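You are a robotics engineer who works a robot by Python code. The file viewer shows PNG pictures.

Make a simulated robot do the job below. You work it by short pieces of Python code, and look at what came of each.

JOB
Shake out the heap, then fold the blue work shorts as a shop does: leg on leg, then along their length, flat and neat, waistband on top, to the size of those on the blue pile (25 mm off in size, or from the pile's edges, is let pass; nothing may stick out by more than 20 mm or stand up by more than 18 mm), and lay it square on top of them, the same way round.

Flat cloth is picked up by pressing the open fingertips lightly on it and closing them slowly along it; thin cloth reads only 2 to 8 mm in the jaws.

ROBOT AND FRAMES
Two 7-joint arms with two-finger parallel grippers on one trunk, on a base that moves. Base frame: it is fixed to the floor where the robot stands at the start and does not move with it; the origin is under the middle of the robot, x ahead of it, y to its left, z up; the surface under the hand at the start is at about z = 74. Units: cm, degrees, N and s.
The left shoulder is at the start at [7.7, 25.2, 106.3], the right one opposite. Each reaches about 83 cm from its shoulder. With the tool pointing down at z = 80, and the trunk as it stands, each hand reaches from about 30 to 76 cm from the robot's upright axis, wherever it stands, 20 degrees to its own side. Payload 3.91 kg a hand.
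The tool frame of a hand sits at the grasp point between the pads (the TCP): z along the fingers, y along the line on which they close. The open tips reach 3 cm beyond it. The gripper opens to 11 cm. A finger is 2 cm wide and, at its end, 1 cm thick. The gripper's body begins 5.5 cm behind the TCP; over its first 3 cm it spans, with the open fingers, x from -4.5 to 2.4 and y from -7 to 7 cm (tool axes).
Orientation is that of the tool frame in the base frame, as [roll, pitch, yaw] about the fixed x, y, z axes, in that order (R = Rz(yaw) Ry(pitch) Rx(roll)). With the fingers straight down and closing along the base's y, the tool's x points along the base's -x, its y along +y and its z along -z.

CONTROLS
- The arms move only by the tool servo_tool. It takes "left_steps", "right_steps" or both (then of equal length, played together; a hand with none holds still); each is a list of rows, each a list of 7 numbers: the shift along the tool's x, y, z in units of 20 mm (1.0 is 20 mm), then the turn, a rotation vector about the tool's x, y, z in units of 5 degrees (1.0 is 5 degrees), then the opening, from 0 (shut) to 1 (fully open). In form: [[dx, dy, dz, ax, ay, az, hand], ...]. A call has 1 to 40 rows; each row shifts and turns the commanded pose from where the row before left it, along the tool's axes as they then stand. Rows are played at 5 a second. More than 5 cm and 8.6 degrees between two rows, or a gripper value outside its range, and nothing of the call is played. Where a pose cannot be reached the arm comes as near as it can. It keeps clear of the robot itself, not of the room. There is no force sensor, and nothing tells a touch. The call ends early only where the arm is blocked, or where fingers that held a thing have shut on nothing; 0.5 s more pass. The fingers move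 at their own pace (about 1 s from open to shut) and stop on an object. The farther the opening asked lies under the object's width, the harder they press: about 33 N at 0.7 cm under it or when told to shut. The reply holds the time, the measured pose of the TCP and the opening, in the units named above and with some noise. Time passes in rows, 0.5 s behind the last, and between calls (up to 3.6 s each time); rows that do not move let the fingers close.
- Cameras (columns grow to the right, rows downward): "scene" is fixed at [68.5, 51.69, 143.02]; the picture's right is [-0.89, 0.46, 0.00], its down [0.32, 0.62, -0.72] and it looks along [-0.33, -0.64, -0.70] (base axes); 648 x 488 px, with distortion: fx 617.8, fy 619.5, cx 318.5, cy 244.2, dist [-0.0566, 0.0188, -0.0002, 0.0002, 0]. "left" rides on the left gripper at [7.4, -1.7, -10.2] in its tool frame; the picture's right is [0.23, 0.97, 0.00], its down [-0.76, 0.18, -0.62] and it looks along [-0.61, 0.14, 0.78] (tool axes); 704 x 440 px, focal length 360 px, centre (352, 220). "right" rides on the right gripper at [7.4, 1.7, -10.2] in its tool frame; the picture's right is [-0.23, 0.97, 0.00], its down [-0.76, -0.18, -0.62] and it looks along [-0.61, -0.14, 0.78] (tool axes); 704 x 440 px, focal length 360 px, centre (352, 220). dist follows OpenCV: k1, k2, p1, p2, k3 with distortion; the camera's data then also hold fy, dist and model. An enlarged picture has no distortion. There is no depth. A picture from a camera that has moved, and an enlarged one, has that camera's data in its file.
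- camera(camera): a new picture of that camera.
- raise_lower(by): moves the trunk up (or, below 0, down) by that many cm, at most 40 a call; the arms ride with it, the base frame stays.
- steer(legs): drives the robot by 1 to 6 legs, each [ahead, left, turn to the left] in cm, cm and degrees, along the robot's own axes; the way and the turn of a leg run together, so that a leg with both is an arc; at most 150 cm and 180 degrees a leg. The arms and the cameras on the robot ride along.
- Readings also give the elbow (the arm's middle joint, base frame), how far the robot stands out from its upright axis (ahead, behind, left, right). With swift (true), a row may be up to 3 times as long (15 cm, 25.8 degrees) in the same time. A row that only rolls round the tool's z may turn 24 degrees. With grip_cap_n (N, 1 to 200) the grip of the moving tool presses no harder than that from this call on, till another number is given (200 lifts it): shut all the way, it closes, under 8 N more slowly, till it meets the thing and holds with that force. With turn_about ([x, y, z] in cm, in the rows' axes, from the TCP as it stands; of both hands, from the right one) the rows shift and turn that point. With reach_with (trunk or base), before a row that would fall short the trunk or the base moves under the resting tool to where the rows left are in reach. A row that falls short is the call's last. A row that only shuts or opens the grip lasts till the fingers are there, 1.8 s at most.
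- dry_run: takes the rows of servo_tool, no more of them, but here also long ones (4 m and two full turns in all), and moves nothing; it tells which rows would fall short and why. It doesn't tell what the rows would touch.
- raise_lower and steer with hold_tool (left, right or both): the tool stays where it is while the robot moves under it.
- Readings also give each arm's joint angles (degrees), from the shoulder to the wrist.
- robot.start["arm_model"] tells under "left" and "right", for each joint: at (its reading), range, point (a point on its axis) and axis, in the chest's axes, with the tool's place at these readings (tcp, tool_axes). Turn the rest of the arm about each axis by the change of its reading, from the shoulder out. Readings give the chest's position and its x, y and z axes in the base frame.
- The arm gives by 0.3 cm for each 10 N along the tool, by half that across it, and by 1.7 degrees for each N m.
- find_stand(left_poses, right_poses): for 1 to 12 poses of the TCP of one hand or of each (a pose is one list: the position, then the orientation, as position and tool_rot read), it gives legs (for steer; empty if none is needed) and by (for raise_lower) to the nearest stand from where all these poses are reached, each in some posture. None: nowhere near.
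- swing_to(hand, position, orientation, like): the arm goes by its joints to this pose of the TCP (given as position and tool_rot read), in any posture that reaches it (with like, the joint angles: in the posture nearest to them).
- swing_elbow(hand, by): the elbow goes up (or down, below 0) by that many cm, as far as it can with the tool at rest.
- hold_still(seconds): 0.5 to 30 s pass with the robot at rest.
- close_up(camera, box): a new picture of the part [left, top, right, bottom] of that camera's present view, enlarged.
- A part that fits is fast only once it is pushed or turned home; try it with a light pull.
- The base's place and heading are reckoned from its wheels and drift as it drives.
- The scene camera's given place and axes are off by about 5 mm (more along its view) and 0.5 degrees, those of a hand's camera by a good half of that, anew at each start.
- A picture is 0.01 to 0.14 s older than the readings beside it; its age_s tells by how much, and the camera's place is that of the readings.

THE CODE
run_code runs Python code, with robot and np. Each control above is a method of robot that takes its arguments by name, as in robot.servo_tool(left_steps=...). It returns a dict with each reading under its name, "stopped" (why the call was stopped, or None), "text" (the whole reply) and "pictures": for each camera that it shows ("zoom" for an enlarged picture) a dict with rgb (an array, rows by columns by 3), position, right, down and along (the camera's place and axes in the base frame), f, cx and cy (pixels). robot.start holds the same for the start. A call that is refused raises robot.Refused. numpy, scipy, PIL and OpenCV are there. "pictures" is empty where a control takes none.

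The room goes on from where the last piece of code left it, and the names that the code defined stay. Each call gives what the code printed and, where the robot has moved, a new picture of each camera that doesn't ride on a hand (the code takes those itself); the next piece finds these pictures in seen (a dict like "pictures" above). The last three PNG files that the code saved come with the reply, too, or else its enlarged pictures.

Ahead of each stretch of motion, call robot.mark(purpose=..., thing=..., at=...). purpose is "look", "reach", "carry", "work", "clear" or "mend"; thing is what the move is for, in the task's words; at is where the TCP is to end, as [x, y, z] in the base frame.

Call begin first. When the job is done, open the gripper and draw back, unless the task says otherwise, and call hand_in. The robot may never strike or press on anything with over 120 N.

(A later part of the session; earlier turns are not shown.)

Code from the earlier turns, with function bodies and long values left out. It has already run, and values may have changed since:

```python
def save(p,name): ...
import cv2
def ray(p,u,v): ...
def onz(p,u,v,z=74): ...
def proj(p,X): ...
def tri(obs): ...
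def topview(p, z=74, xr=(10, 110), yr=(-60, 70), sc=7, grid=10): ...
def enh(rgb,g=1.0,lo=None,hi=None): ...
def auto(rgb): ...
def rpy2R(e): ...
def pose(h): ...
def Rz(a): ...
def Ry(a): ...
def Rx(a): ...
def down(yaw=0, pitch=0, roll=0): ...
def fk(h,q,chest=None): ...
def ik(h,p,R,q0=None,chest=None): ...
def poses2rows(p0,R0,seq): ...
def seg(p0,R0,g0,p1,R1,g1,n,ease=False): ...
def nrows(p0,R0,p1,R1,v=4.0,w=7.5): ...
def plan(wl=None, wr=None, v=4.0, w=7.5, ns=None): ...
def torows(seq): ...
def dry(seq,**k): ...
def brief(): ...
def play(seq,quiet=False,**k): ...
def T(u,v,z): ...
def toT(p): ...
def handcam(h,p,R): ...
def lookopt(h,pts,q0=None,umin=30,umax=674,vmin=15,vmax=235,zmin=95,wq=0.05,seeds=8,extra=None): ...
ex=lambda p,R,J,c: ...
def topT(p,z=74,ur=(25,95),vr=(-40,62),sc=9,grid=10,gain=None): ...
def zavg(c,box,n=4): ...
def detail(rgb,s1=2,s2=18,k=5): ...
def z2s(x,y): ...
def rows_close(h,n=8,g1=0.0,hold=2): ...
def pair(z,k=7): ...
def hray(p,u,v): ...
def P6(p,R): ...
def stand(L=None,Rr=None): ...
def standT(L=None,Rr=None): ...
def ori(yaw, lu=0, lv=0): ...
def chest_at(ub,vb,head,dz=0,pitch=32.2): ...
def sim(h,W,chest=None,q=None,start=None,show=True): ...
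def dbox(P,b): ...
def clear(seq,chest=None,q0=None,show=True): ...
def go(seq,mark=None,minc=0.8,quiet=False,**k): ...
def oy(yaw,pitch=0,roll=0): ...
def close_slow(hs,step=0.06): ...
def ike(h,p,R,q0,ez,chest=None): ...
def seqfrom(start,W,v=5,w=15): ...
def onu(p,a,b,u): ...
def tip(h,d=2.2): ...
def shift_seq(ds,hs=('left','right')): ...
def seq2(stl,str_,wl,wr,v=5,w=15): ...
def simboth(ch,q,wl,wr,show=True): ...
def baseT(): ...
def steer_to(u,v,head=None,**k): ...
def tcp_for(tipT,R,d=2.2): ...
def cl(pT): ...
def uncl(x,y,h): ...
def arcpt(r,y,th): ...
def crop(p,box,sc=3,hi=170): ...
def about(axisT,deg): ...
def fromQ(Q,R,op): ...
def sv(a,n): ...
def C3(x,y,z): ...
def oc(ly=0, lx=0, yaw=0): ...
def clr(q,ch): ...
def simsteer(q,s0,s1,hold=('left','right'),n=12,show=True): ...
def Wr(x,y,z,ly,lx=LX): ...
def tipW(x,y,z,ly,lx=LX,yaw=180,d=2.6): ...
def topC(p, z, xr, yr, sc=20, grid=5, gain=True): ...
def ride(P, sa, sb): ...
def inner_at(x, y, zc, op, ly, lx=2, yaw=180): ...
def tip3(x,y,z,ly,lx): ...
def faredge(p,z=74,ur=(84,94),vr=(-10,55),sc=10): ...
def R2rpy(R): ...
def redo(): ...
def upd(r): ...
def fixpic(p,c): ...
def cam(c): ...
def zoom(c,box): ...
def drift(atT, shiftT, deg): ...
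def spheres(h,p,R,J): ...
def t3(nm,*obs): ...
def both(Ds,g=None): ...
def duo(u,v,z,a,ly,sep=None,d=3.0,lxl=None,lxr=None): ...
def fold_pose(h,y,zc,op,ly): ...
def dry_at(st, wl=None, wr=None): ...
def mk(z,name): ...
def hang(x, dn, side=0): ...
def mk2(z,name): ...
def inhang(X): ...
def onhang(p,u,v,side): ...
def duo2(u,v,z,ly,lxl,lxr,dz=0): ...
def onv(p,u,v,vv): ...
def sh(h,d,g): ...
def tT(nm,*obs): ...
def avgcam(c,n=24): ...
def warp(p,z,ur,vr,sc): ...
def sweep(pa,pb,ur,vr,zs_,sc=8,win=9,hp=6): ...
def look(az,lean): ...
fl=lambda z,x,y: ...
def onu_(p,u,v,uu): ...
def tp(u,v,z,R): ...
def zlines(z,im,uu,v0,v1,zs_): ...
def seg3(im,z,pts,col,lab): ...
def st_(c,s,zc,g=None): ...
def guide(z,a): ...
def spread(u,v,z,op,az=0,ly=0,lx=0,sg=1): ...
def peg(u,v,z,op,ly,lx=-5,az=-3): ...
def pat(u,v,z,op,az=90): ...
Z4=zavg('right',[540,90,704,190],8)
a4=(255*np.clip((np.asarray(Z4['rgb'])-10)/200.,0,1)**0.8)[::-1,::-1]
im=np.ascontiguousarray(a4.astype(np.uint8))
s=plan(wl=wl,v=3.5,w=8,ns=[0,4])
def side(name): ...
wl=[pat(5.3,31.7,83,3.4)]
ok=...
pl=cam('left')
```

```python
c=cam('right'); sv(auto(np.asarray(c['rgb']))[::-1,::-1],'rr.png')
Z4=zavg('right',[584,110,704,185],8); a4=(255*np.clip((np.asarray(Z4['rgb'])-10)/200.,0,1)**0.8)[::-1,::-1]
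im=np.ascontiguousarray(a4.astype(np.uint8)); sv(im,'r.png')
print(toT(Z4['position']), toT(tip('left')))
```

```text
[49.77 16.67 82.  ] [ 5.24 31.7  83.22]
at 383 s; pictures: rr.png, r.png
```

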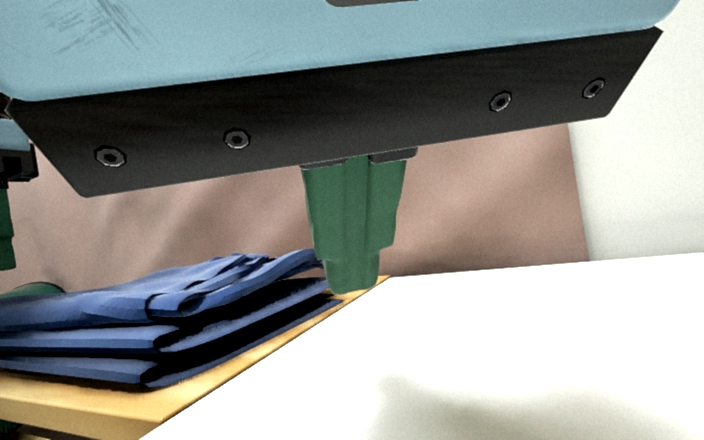

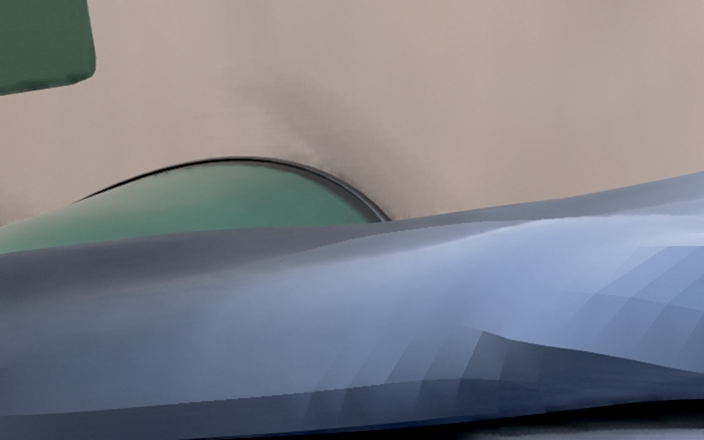

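```python
FING=False
s=plan(wl=[pat(5.3,34.3,81.5,3.4),pat(5.3,34.3,78.0,3.4),pat(5.3,34.3,78.0,3.4),pat(7,33.5,83,3.4)],v=2.0,ns=[0,3,2,3])
print(go(s,('work','blue work shorts',pat(5.3,34.3,78.0,3.4)[0]),minc=1.0))
side('r.png'); sv(cam('left')['rgb'],'l.png')
```

```text
rows 10 {} {'l': [128.0, 23.0, -99.0, 108.0, 93.0, -82.0, 86.0]}
left [0.21, 34.18, 85.98] [180.0, -0.1, -78.75] open 3.43 q [127.9, 23.2, -98.7, 107.9, 93.1, -82.3, 86.0] elbow [-28.38, 23.29, 108.91]
right [37.6, 36.23, 81.49] [179.7, 52.0, -44.65] open 0.0 q [99.5, 94.9, -98.0, 136.2, -136.4, 17.8, -150.6] elbow [69.69, 7.4, 105.82]
t 385.6 chest [12.11, -3.75, 107.32] base [12.95, -9.79, 99.55] stopped None
True
at 386 s; pictures: scene, r.png, l.png
```

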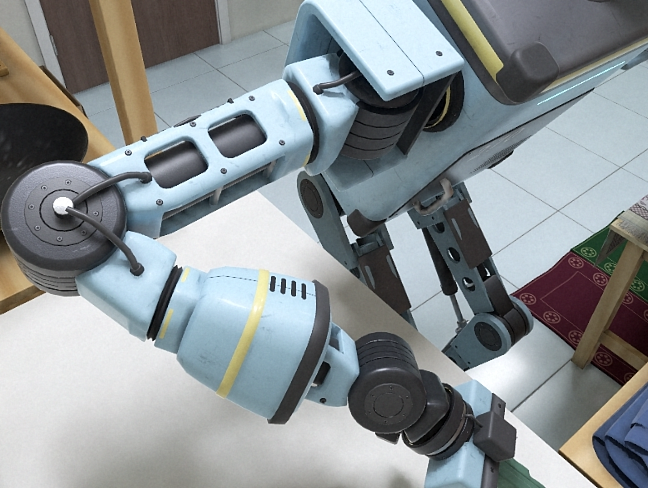

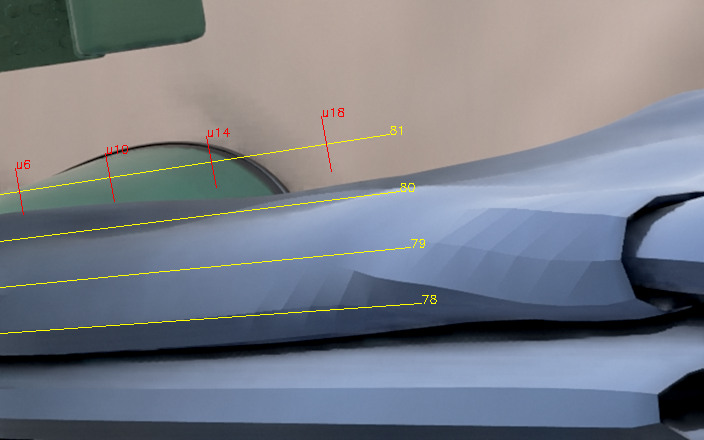

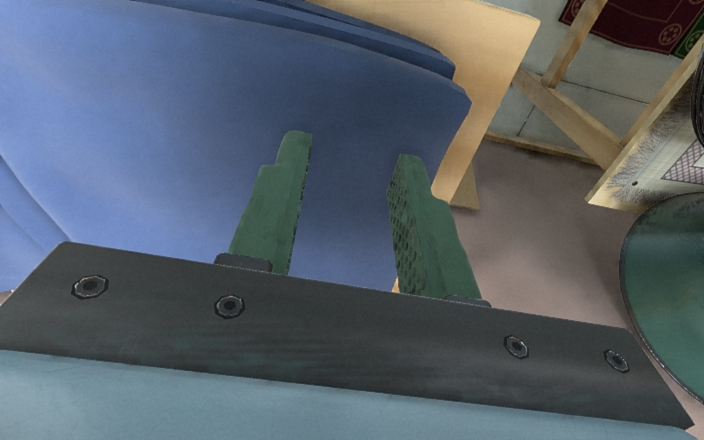

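```python
L1=cam('left')
s=plan(wr=[(T(44,28,81.5),look(131,52),0.0)],v=2.0,w=4)
print(go(s,('look','blue work shorts',T(44,28,81.5)),minc=1.0))
def side2(name,box=[540,90,704,190]):
    Z4=zavg('right',box,8); a4=(255*np.clip((np.asarray(Z4['rgb'])-10)/200.,0,1)**0.8)[::-1,::-1]
    im=np.ascontiguousarray(a4.astype(np.uint8))
    for z in (77,78,79,80,81): seg3(im,Z4,[(1.8,32,z),(20,32,z)],(255,255,0),'%d'%z)
    for u in (2,6,10,14,18): seg3(im,Z4,[(u,32,80.5),(u,32,81.5)],(255,0,0),'u%d'%u)
    sv(im,name); return Z4
Zs=side2('r.png')
c=cam('right'); sv(auto(np.asarray(c['rgb']))[::-1,::-1],'rr.png')
```

```text
rows 2 {'r:table': (5.2, 0)} {'r': [42.0, 97.0, -43.0, 133.0, -118.0, 9.0, -170.0]}
left [0.24, 34.27, 86.07] [-179.9, -0.1, -78.75] open 3.43 q [127.1, 23.1, -98.4, 107.6, 92.7, -82.4, 85.9] elbow [-28.39, 23.3, 109.0]
right [37.63, 36.16, 81.51] [-179.2, 52.1, -37.55] open 0.0 q [68.4, 95.0, -68.2, 133.3, -116.5, 12.6, -173.2] elbow [69.56, 8.2, 107.29]
t 388.5 chest [12.1, -3.82, 107.65] base [12.95, -9.78, 99.55] stopped None
True
at 388 s; pictures: scene, r.png, rr.png
```

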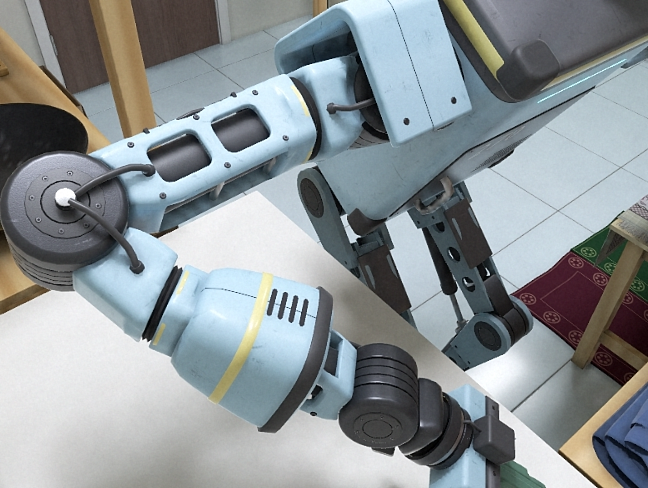

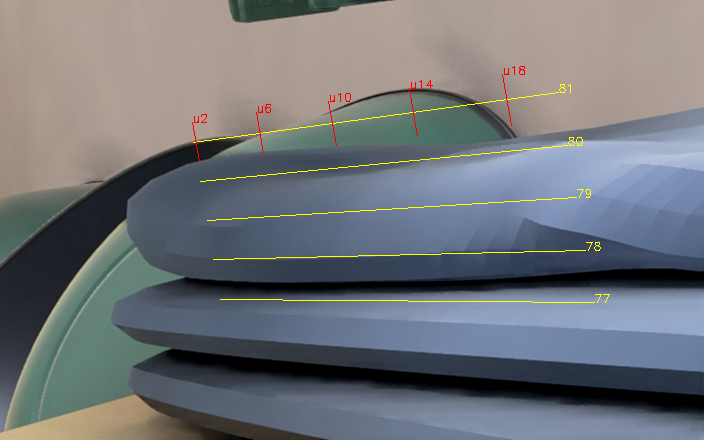

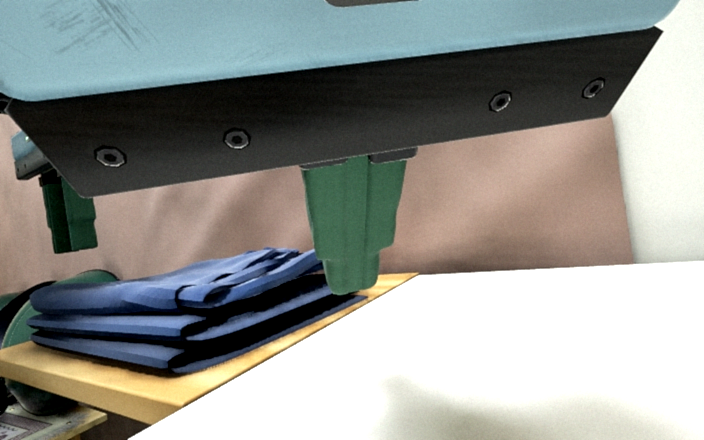

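```python
L2=zavg('left',[250,0,560,290],4)
sv(auto(np.asarray(L2['rgb'])),'l.png')
sv(topT(L2,79.5,(-3,14),(26,42),sc=40,grid=1,gain=1),'t.png')
print(toT(L2['position']))
```

```text
[ 8.66 26.2  96.3 ]
at 388 s; pictures: l.png, t.png
```

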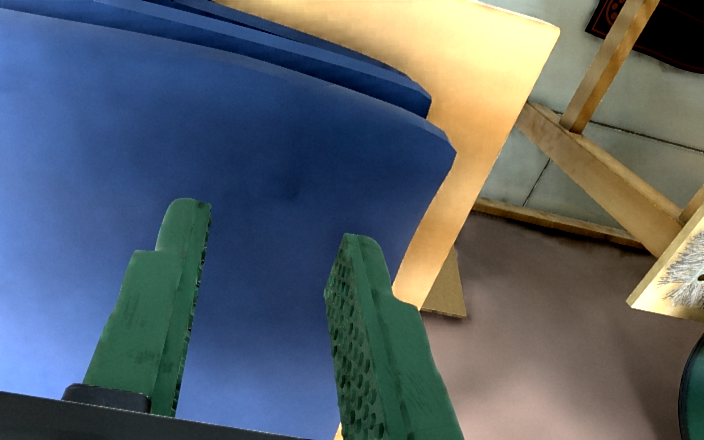

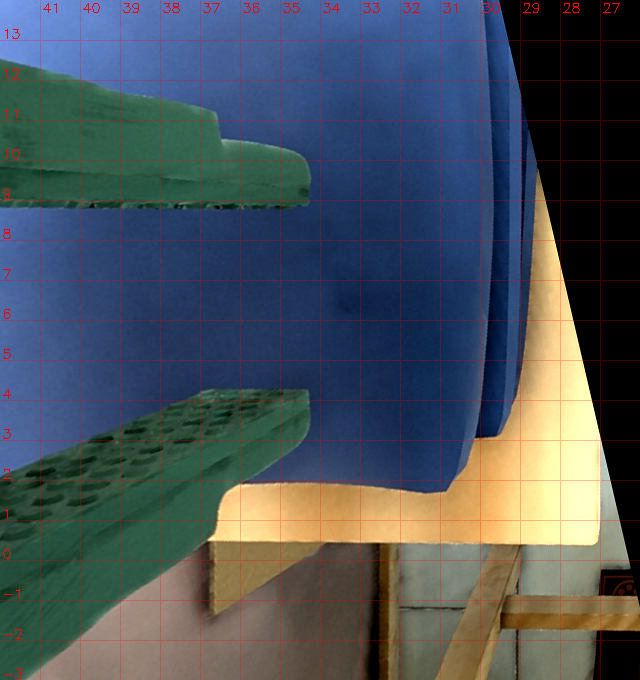

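```python
s=plan(wl=[pat(2.7,32.4,82,0),pat(2.7,32.4,81.5,0),pat(2.7,32.4,77.9,0),pat(2.7,32.4,77.9,0),pat(2.7,32.4,83,0)],v=2.0,ns=[3,1,4,3,3])
print(go(s,('work','blue work shorts',pat(2.7,32.4,77.9,0)[0]),minc=1.0))
Zs=side2('r.png'); sv(cam('left')['rgb'],'l.png')
```

```text
rows 14 {} {'l': [128.0, 31.0, -99.0, 115.0, 92.0, -82.0, 85.0]}
left [-3.77, 32.22, 85.91] [179.8, 0.2, -78.25] open 0.0 q [127.2, 30.8, -98.8, 114.9, 91.2, -82.8, 86.0] elbow [-32.17, 20.96, 108.8]
right [37.63, 36.19, 81.49] [-179.1, 52.1, -37.45] open 0.0 q [68.1, 94.9, -67.9, 133.3, -116.7, 12.6, -173.1] elbow [69.56, 8.2, 107.29]
t 391.6 chest [12.12, -3.81, 107.62] base [12.95, -9.79, 99.55] stopped None
True
at 392 s; pictures: scene, r.png, l.png
```

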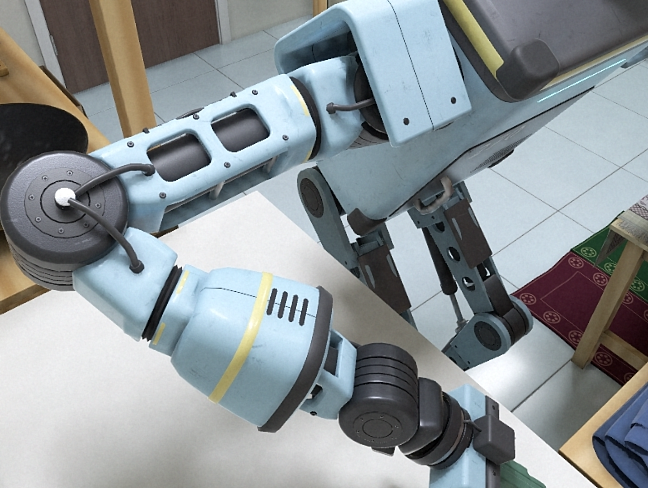

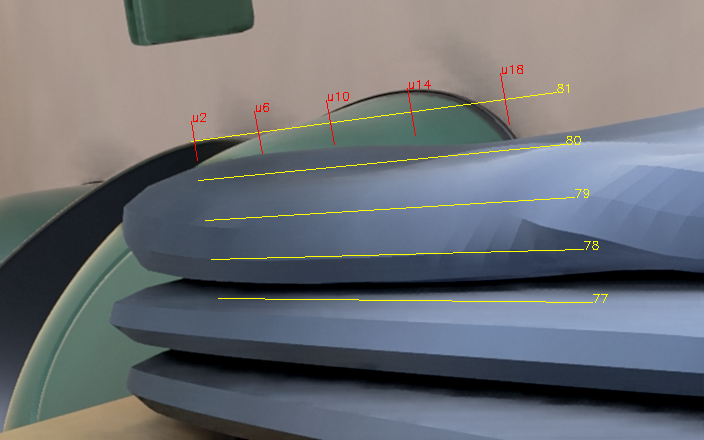

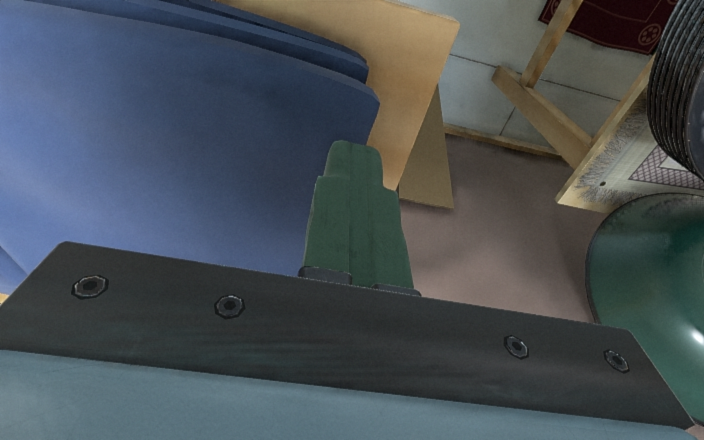

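```python
Zb=zavg('right',[520,20,704,205],8); a4=(255*np.clip((np.asarray(Zb['rgb'])-10)/220.,0,1)**0.7)[::-1,::-1]
im=np.ascontiguousarray(a4.astype(np.uint8)); print(im.shape)
seg3(im,Zb,[(-3,27,74),(33.3,27,74)],(255,0,0),'st')
seg3(im,Zb,[(-3,27,74),(-3,40,74)],(255,0,0),'')
tl=toT(tip('left')); print(tl)
seg3(im,Zb,[(tl[0]-1,tl[1]-1,tl[2]),(tl[0]+1,tl[1]-1,tl[2])],(255,255,0),'')
seg3(im,Zb,[(tl[0]+1,tl[1]-1,tl[2]),(tl[0]+1,tl[1]+1,tl[2])],(255,255,0),'')
sv(cv2.resize(im,None,fx=2,fy=2,interpolation=cv2.INTER_CUBIC),'r.png')
```

```text
(440, 704, 3)
[ 2.67 32.34 83.71]
at 392 s; pictures: r.png
```

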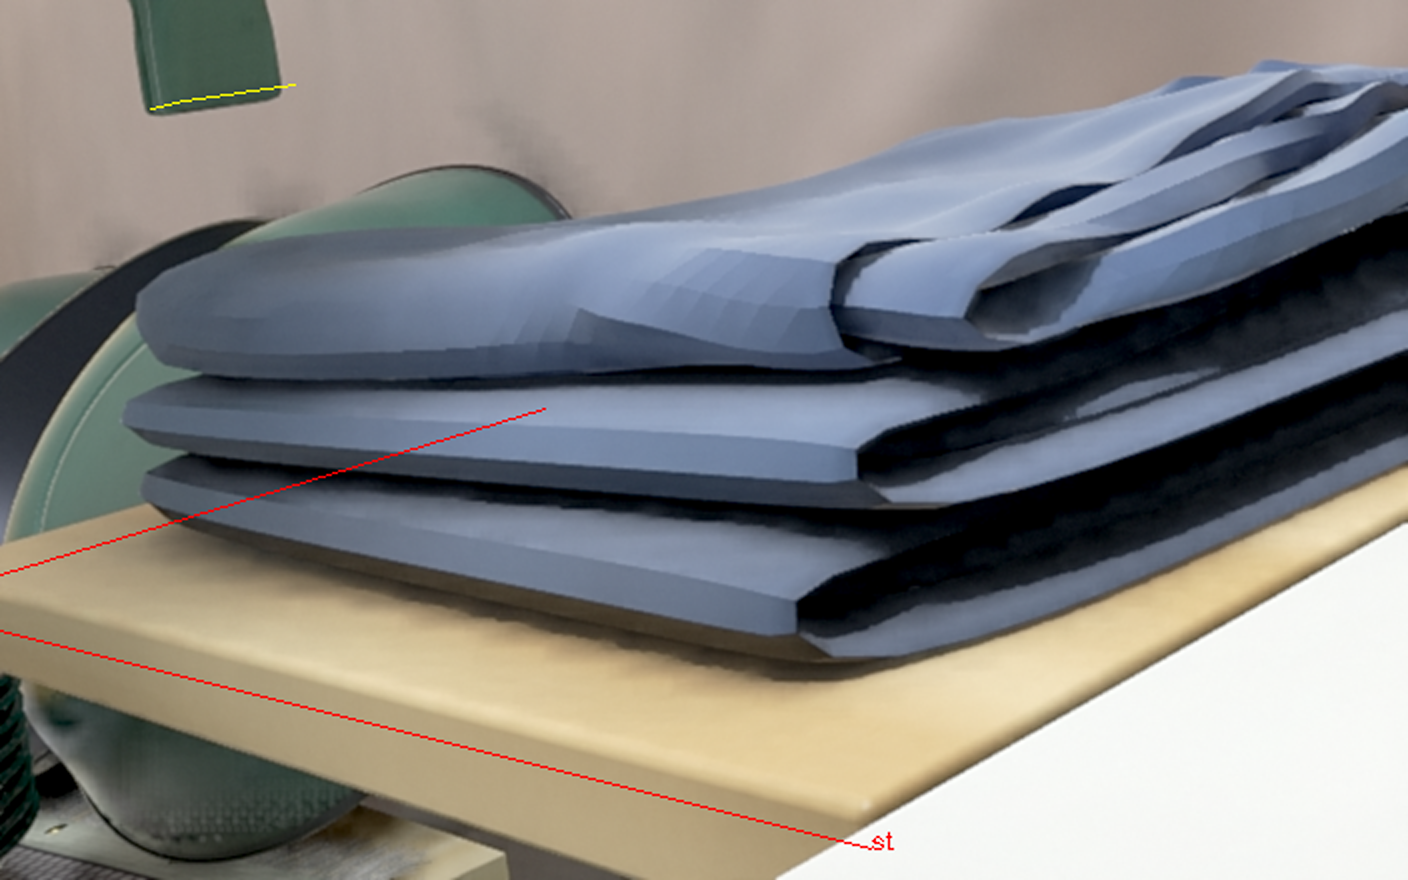

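```python
for nm,(x,y) in dict(foldL=(300,236),foldM=(480,226),b0=(700,198),b1=(925,130),b2=(1185,77),b3=(1265,61),b4=(1300,71),b5=(1380,84),b6=(1080,185),b7=(880,240),b8=(730,250)).items():
    a=fl(Zb,x/2,y/2)
    print(nm,[np.round(onu_(*a,uu),1).tolist() for uu in (2,10,18,26,30)])
s=plan(wl=[(T(5,35,106),ori(90,4,-8),1.0)],wr=[(T(47,29,93),look(124,45),1.0)],v=3.0,w=5)
print(clear(s)[0]); print(robot.dry_run(**torows(s))['text'])
```

```text
foldL [[2.0, 33.5, 80.3], [10.0, 30.9, 80.6], [18.0, 28.2, 80.8], [26.0, 25.6, 81.1], [30.0, 24.2, 81.3]]
foldM [[2.0, 37.2, 79.6], [10.0, 33.9, 80.0], [18.0, 30.7, 80.4], [26.0, 27.4, 80.8], [30.0, 25.8, 81.0]]
b0 [[2.0, 42.6, 79.1], [10.0, 38.4, 79.6], [18.0, 34.3, 80.1], [26.0, 30.2, 80.5], [30.0, 28.1, 80.8]]
b1 [[2.0, 49.6, 79.7], [10.0, 44.4, 80.0], [18.0, 39.1, 80.4], [26.0, 33.8, 80.8], [30.0, 31.2, 81.0]]
b2 [[2.0, 60.2, 79.6], [10.0, 53.2, 80.0], [18.0, 46.2, 80.4], [26.0, 39.2, 80.7], [30.0, 35.7, 80.9]]
b3 [[2.0, 64.2, 79.5], [10.0, 56.5, 79.9], [18.0, 48.9, 80.3], [26.0, 41.2, 80.7], [30.0, 37.4, 80.9]]
b4 [[2.0, 65.9, 78.8], [10.0, 58.0, 79.3], [18.0, 50.0, 79.9], [26.0, 42.1, 80.4], [30.0, 38.1, 80.6]]
b5 [[2.0, 70.3, 77.6], [10.0, 61.6, 78.3], [18.0, 53.0, 79.0], [26.0, 44.3, 79.7], [30.0, 40.0, 80.1]]
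b6 [[2.0, 54.9, 76.7], [10.0, 48.8, 77.6], [18.0, 42.6, 78.4], [26.0, 36.5, 79.3], [30.0, 33.4, 79.7]]
b7 [[2.0, 47.5, 76.7], [10.0, 42.6, 77.5], [18.0, 37.7, 78.4], [26.0, 32.7, 79.3], [30.0, 30.3, 79.7]]
b8 [[2.0, 43.1, 77.5], [10.0, 38.9, 78.2], [18.0, 34.7, 79.0], [26.0, 30.5, 79.7], [30.0, 28.4, 80.1]]
rows 7 {} {'l': [141.0, 25.0, -84.0, 93.0, 118.0, -101.0, 75.0], 'r': [24.0, 142.0, -26.0, 136.0, -105.0, -15.0, -148.0]}
{'l:-err': (np.float64(-0.0), 0), 'l:shelf': (71.5, 6), 'l:lwall': (16.6, 6), 'l:fwall': (77.9, 6), 'l:table': (31.5, 0), 'l:stand': (17.4, 0), 'l:rail': (73.3, 6), 'r:-err': (np.float64(-0.0), 0), 'r:shelf': (24.6, 0), 'r:lwall': (28.7, 6), 'r:fwall': (13.4, 0), 'r:table': (7.0, 0), 'r:stand': (14.5, 0), 'r:rail': (13.9, 4), 'arms': (32.6, 0)}
every row is in reach
at 392 s; pictures: scene
```

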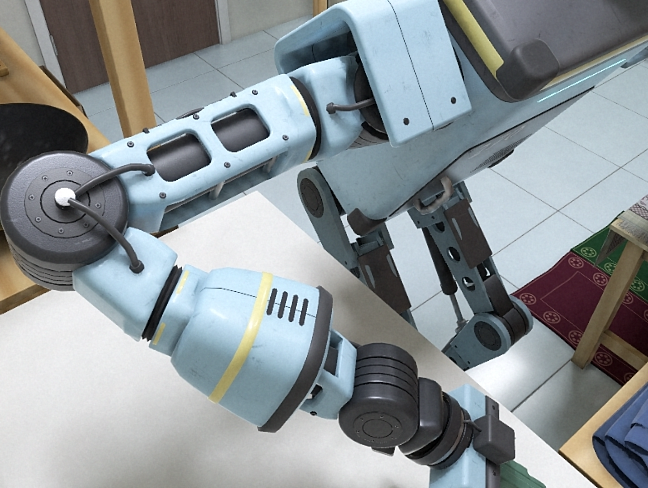

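```python
for p,R in [(T(47,33,92),look(124,45)),(T(47,34,93),look(120,38)),(T(46,33,92),look(126,45)),(T(48,35,93),look(124,42))]:
    s=plan(wl=[(T(5,35,106),ori(90,4,-8),1.0)],wr=[(p,R,1.0)],v=3.0,w=5)
    o=clear(s)[0]; print({k:v for k,v in o.items() if k[0]=='r'}); print(robot.dry_run(**torows(s))['text'])
```

```text
rows 7 {'r:-err': (-0.9, 6)} {'l': [141.0, 25.0, -84.0, 93.0, 118.0, -101.0, 75.0], 'r': [26.0, 116.0, -12.0, 131.0, -90.0, 15.0, -170.0]}
{'r:-err': (np.float64(-0.9), 6), 'r:shelf': (25.1, 0), 'r:lwall': (24.7, 6), 'r:fwall': (13.3, 0), 'r:table': (6.9, 0), 'r:stand': (14.2, 0), 'r:rail': (14.2, 4)}
every row is in reach
rows 7 {} {'l': [141.0, 25.0, -84.0, 93.0, 118.0, -101.0, 75.0], 'r': [22.0, 107.0, 4.0, 128.0, -88.0, 37.0, -169.0]}
{'r:-err': (np.float64(-0.0), 0), 'r:shelf': (25.0, 0), 'r:lwall': (23.4, 6), 'r:fwall': (13.3, 0), 'r:table': (7.2, 0), 'r:stand': (14.2, 0), 'r:rail': (16.6, 6)}
every row is in reach
rows 7 {} {'l': [141.0, 25.0, -84.0, 93.0, 118.0, -101.0, 75.0], 'r': [15.0, 142.0, -18.0, 130.0, -105.0, -15.0, -146.0]}
{'r:-err': (np.float64(-0.0), 0), 'r:shelf': (25.3, 0), 'r:lwall': (24.5, 6), 'r:fwall': (13.4, 0), 'r:table': (6.9, 0), 'r:stand': (14.1, 0), 'r:rail': (14.3, 4)}
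every row is in reach
rows 7 {} {'l': [141.0, 25.0, -84.0, 93.0, 118.0, -101.0, 75.0], 'r': [14.0, 145.0, -17.0, 125.0, -122.0, -16.0, -124.0]}
{'r:-err': (np.float64(-0.0), 0), 'r:shelf': (25.6, 0), 'r:lwall': (22.4, 6), 'r:fwall': (13.4, 0), 'r:table': (7.1, 0), 'r:stand': (14.3, 0), 'r:rail': (14.5, 3)}
every row is in reach
at 392 s; pictures: scene
```

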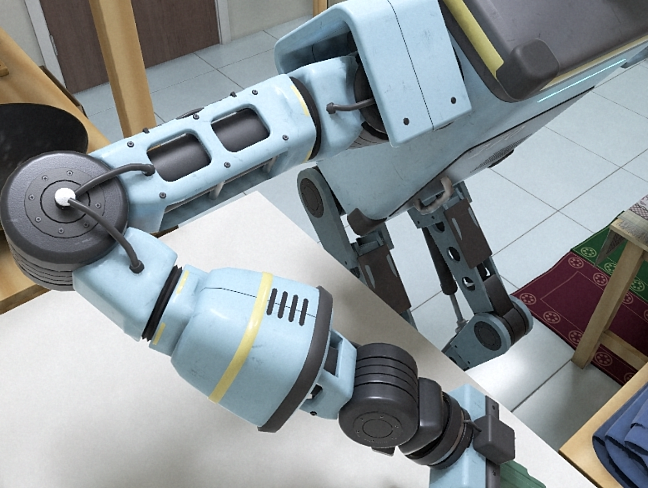

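```python
s=plan(wl=[(T(5,35,106),ori(90,4,-8),1.0)],wr=[(T(47,34,92),look(118,42),1.0)],v=3.0,w=5)
print(go(s,('clear','blue work shorts',T(5,35,106)),minc=1.0))
Zt=zavg('left',[100,0,560,290])
sv(topT(Zt,78.3,(-6,36),(25,61),sc=17,grid=2),'t.png')
sv(cam('left')['rgb'],'l.png')
sv(auto(np.asarray(cam('right')['rgb']))[::-1,::-1],'rr.png')
```

```text
rows 7 {} {'l': [141.0, 25.0, -84.0, 93.0, 118.0, -101.0, 75.0], 'r': [68.0, 89.0, -37.0, 130.0, -100.0, 49.0, -166.0]}
left [-2.08, 35.27, 106.07] [-175.9, -7.8, -79.25] open 10.96 q [141.6, 24.8, -84.6, 93.3, 117.8, -100.3, 74.8] elbow [-28.96, 21.04, 117.4]
right [39.45, 42.61, 92.09] [-179.9, 42.4, -51.05] open 10.99 q [81.0, 89.6, -49.8, 130.2, -100.8, 48.1, -165.1] elbow [69.02, 10.46, 106.4]
t 393.5 chest [12.12, -3.83, 107.67] base [12.95, -9.79, 99.55] stopped None
True
at 393 s; pictures: scene, t.png, l.png, rr.png
```

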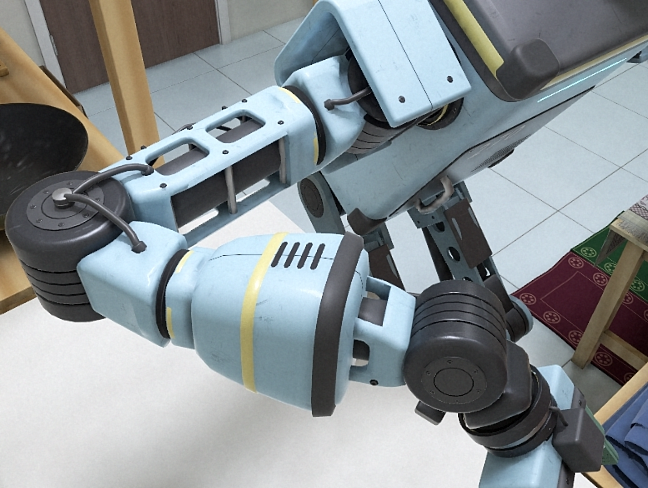

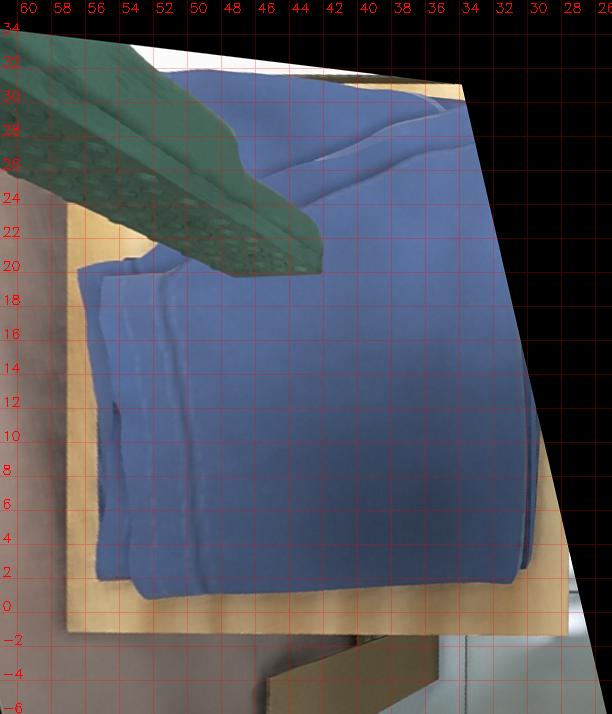

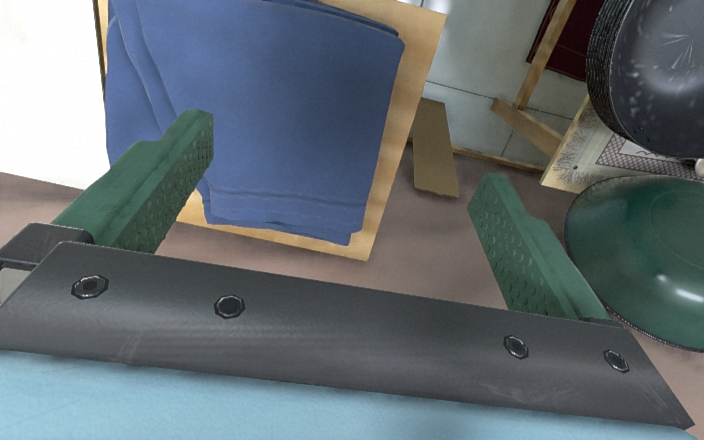

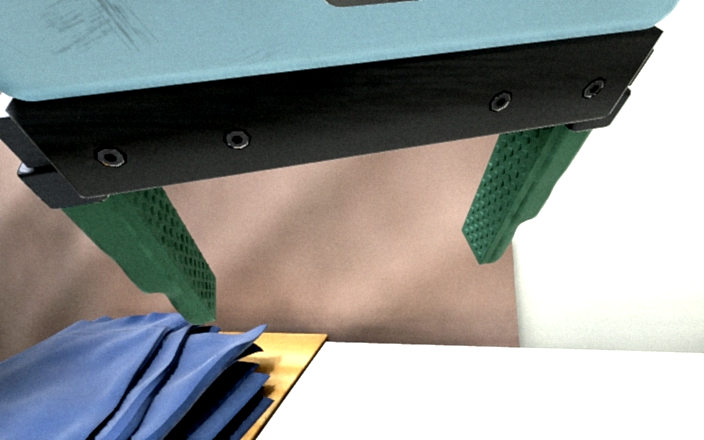

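```python
Zr=zavg('right',[400,20,560,140],8); a=(255*np.clip((np.asarray(Zr['rgb'])-10)/220.,0,1)**0.8)[::-1,::-1]
sv(np.ascontiguousarray(a.astype(np.uint8)),'r.png')
Zl=zavg('left',[70,90,230,230],6); sv(auto(np.asarray(Zl['rgb'])),'l.png')
print(toT(Zr['position']),toT(Zl['position']))
```

```text
[51.32 22.18 94.72] [  5.8  29.1 117.3]
at 393 s; pictures: r.png, l.png
```

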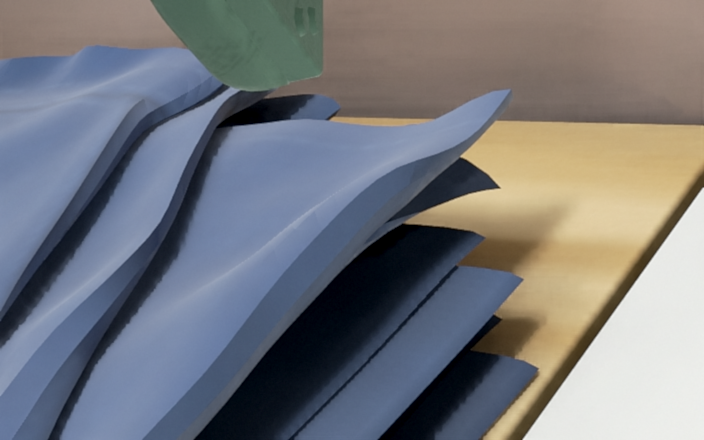

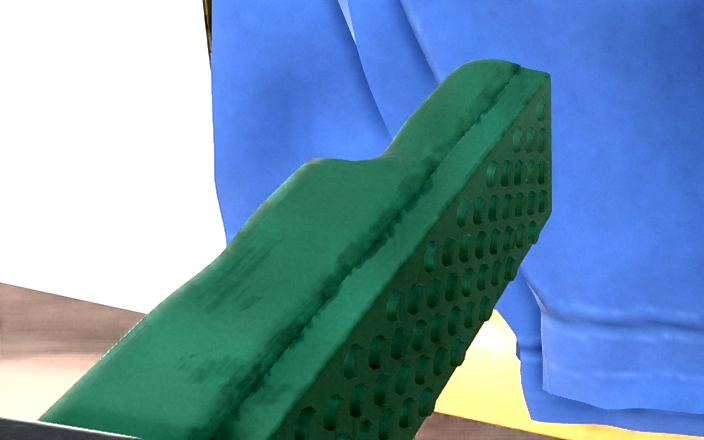

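```python
im=np.ascontiguousarray(auto(np.asarray(Zl['rgb'])).astype(np.uint8))
for z in (78.5,79,79.5,80,80.5,81):
    P=onz(*fl(Zr,510,90),z); t=toT(P); uv=proj(Zl,np.array([P]))[0]
    print(z,np.round(t,2),np.round(uv))
    cv2.circle(im,(int(uv[0]),int(uv[1])),3,(255,0,0),-1); cv2.putText(im,str(z),(int(uv[0])+5,int(uv[1])),0,0.4,(255,255,0),1)
sv(im,'l.png')
for nm,(x,y) in dict(low=(499,188),pile_top=(484,238),pile2=(523,279),pile3=(500,319),pile4=(538,370)).items():
    print(nm,[np.round(toT(onz(*fl(Zr,x,y),z)),1).tolist() for z in (74.3,75.3,76,77,77.5,78)])
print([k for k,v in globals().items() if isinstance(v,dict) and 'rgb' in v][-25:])
```

```text
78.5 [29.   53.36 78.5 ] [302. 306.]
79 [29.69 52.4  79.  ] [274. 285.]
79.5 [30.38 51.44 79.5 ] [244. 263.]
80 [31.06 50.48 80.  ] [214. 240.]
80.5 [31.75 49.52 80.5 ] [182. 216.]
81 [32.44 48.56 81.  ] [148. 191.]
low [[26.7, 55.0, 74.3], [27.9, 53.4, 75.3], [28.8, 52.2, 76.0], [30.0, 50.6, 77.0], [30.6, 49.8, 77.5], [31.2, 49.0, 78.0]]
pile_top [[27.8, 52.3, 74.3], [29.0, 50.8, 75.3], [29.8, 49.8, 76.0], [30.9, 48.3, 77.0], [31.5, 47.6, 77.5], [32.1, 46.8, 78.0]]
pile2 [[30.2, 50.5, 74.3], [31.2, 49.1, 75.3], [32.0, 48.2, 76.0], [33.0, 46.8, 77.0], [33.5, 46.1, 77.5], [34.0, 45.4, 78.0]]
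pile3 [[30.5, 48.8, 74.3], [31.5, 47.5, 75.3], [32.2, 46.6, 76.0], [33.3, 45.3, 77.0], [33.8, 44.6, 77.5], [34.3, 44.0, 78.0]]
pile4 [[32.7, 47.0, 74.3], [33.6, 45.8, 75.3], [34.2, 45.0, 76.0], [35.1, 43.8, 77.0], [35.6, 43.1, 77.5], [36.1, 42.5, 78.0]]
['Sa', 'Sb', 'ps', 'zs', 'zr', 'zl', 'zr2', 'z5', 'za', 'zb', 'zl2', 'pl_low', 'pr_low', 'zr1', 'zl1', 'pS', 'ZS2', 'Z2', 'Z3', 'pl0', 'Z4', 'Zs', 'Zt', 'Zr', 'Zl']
at 393 s; pictures: l.png
```

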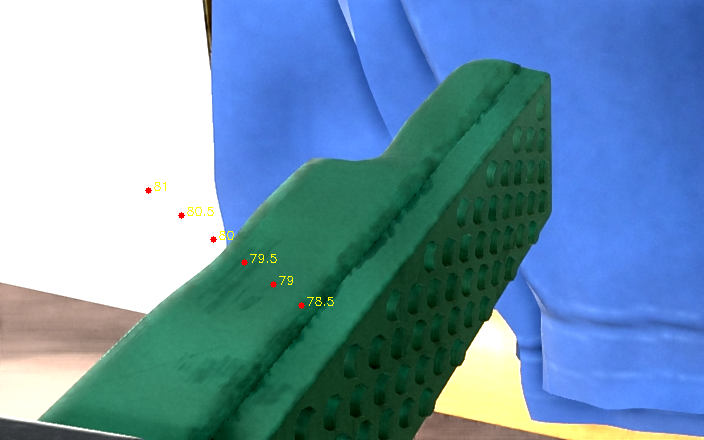

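```python
Zw=zavg('left',[190,160,380,262],8); sv(auto(np.asarray(Zw['rgb'])),'l.png')
sv(topT(Zw,78.8,(-2,25),(46,60),sc=34,grid=1,gain=1),'t.png')
```

```text
at 393 s; pictures: l.png, t.png
```

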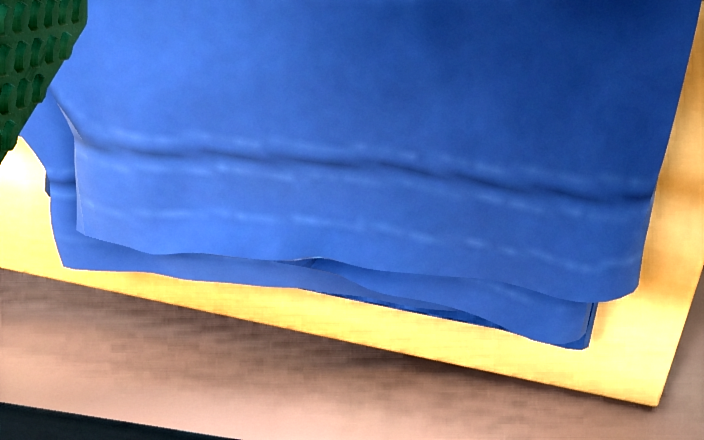

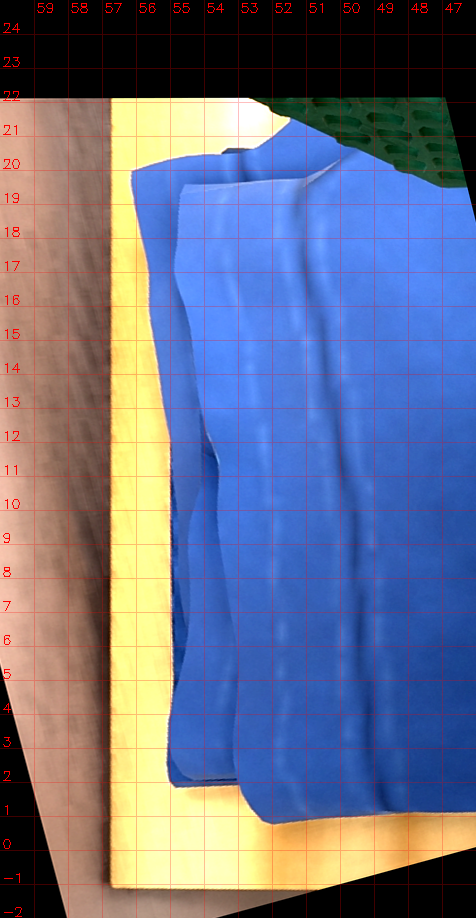

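Request:
hand_in()

```text
Handed in.
```

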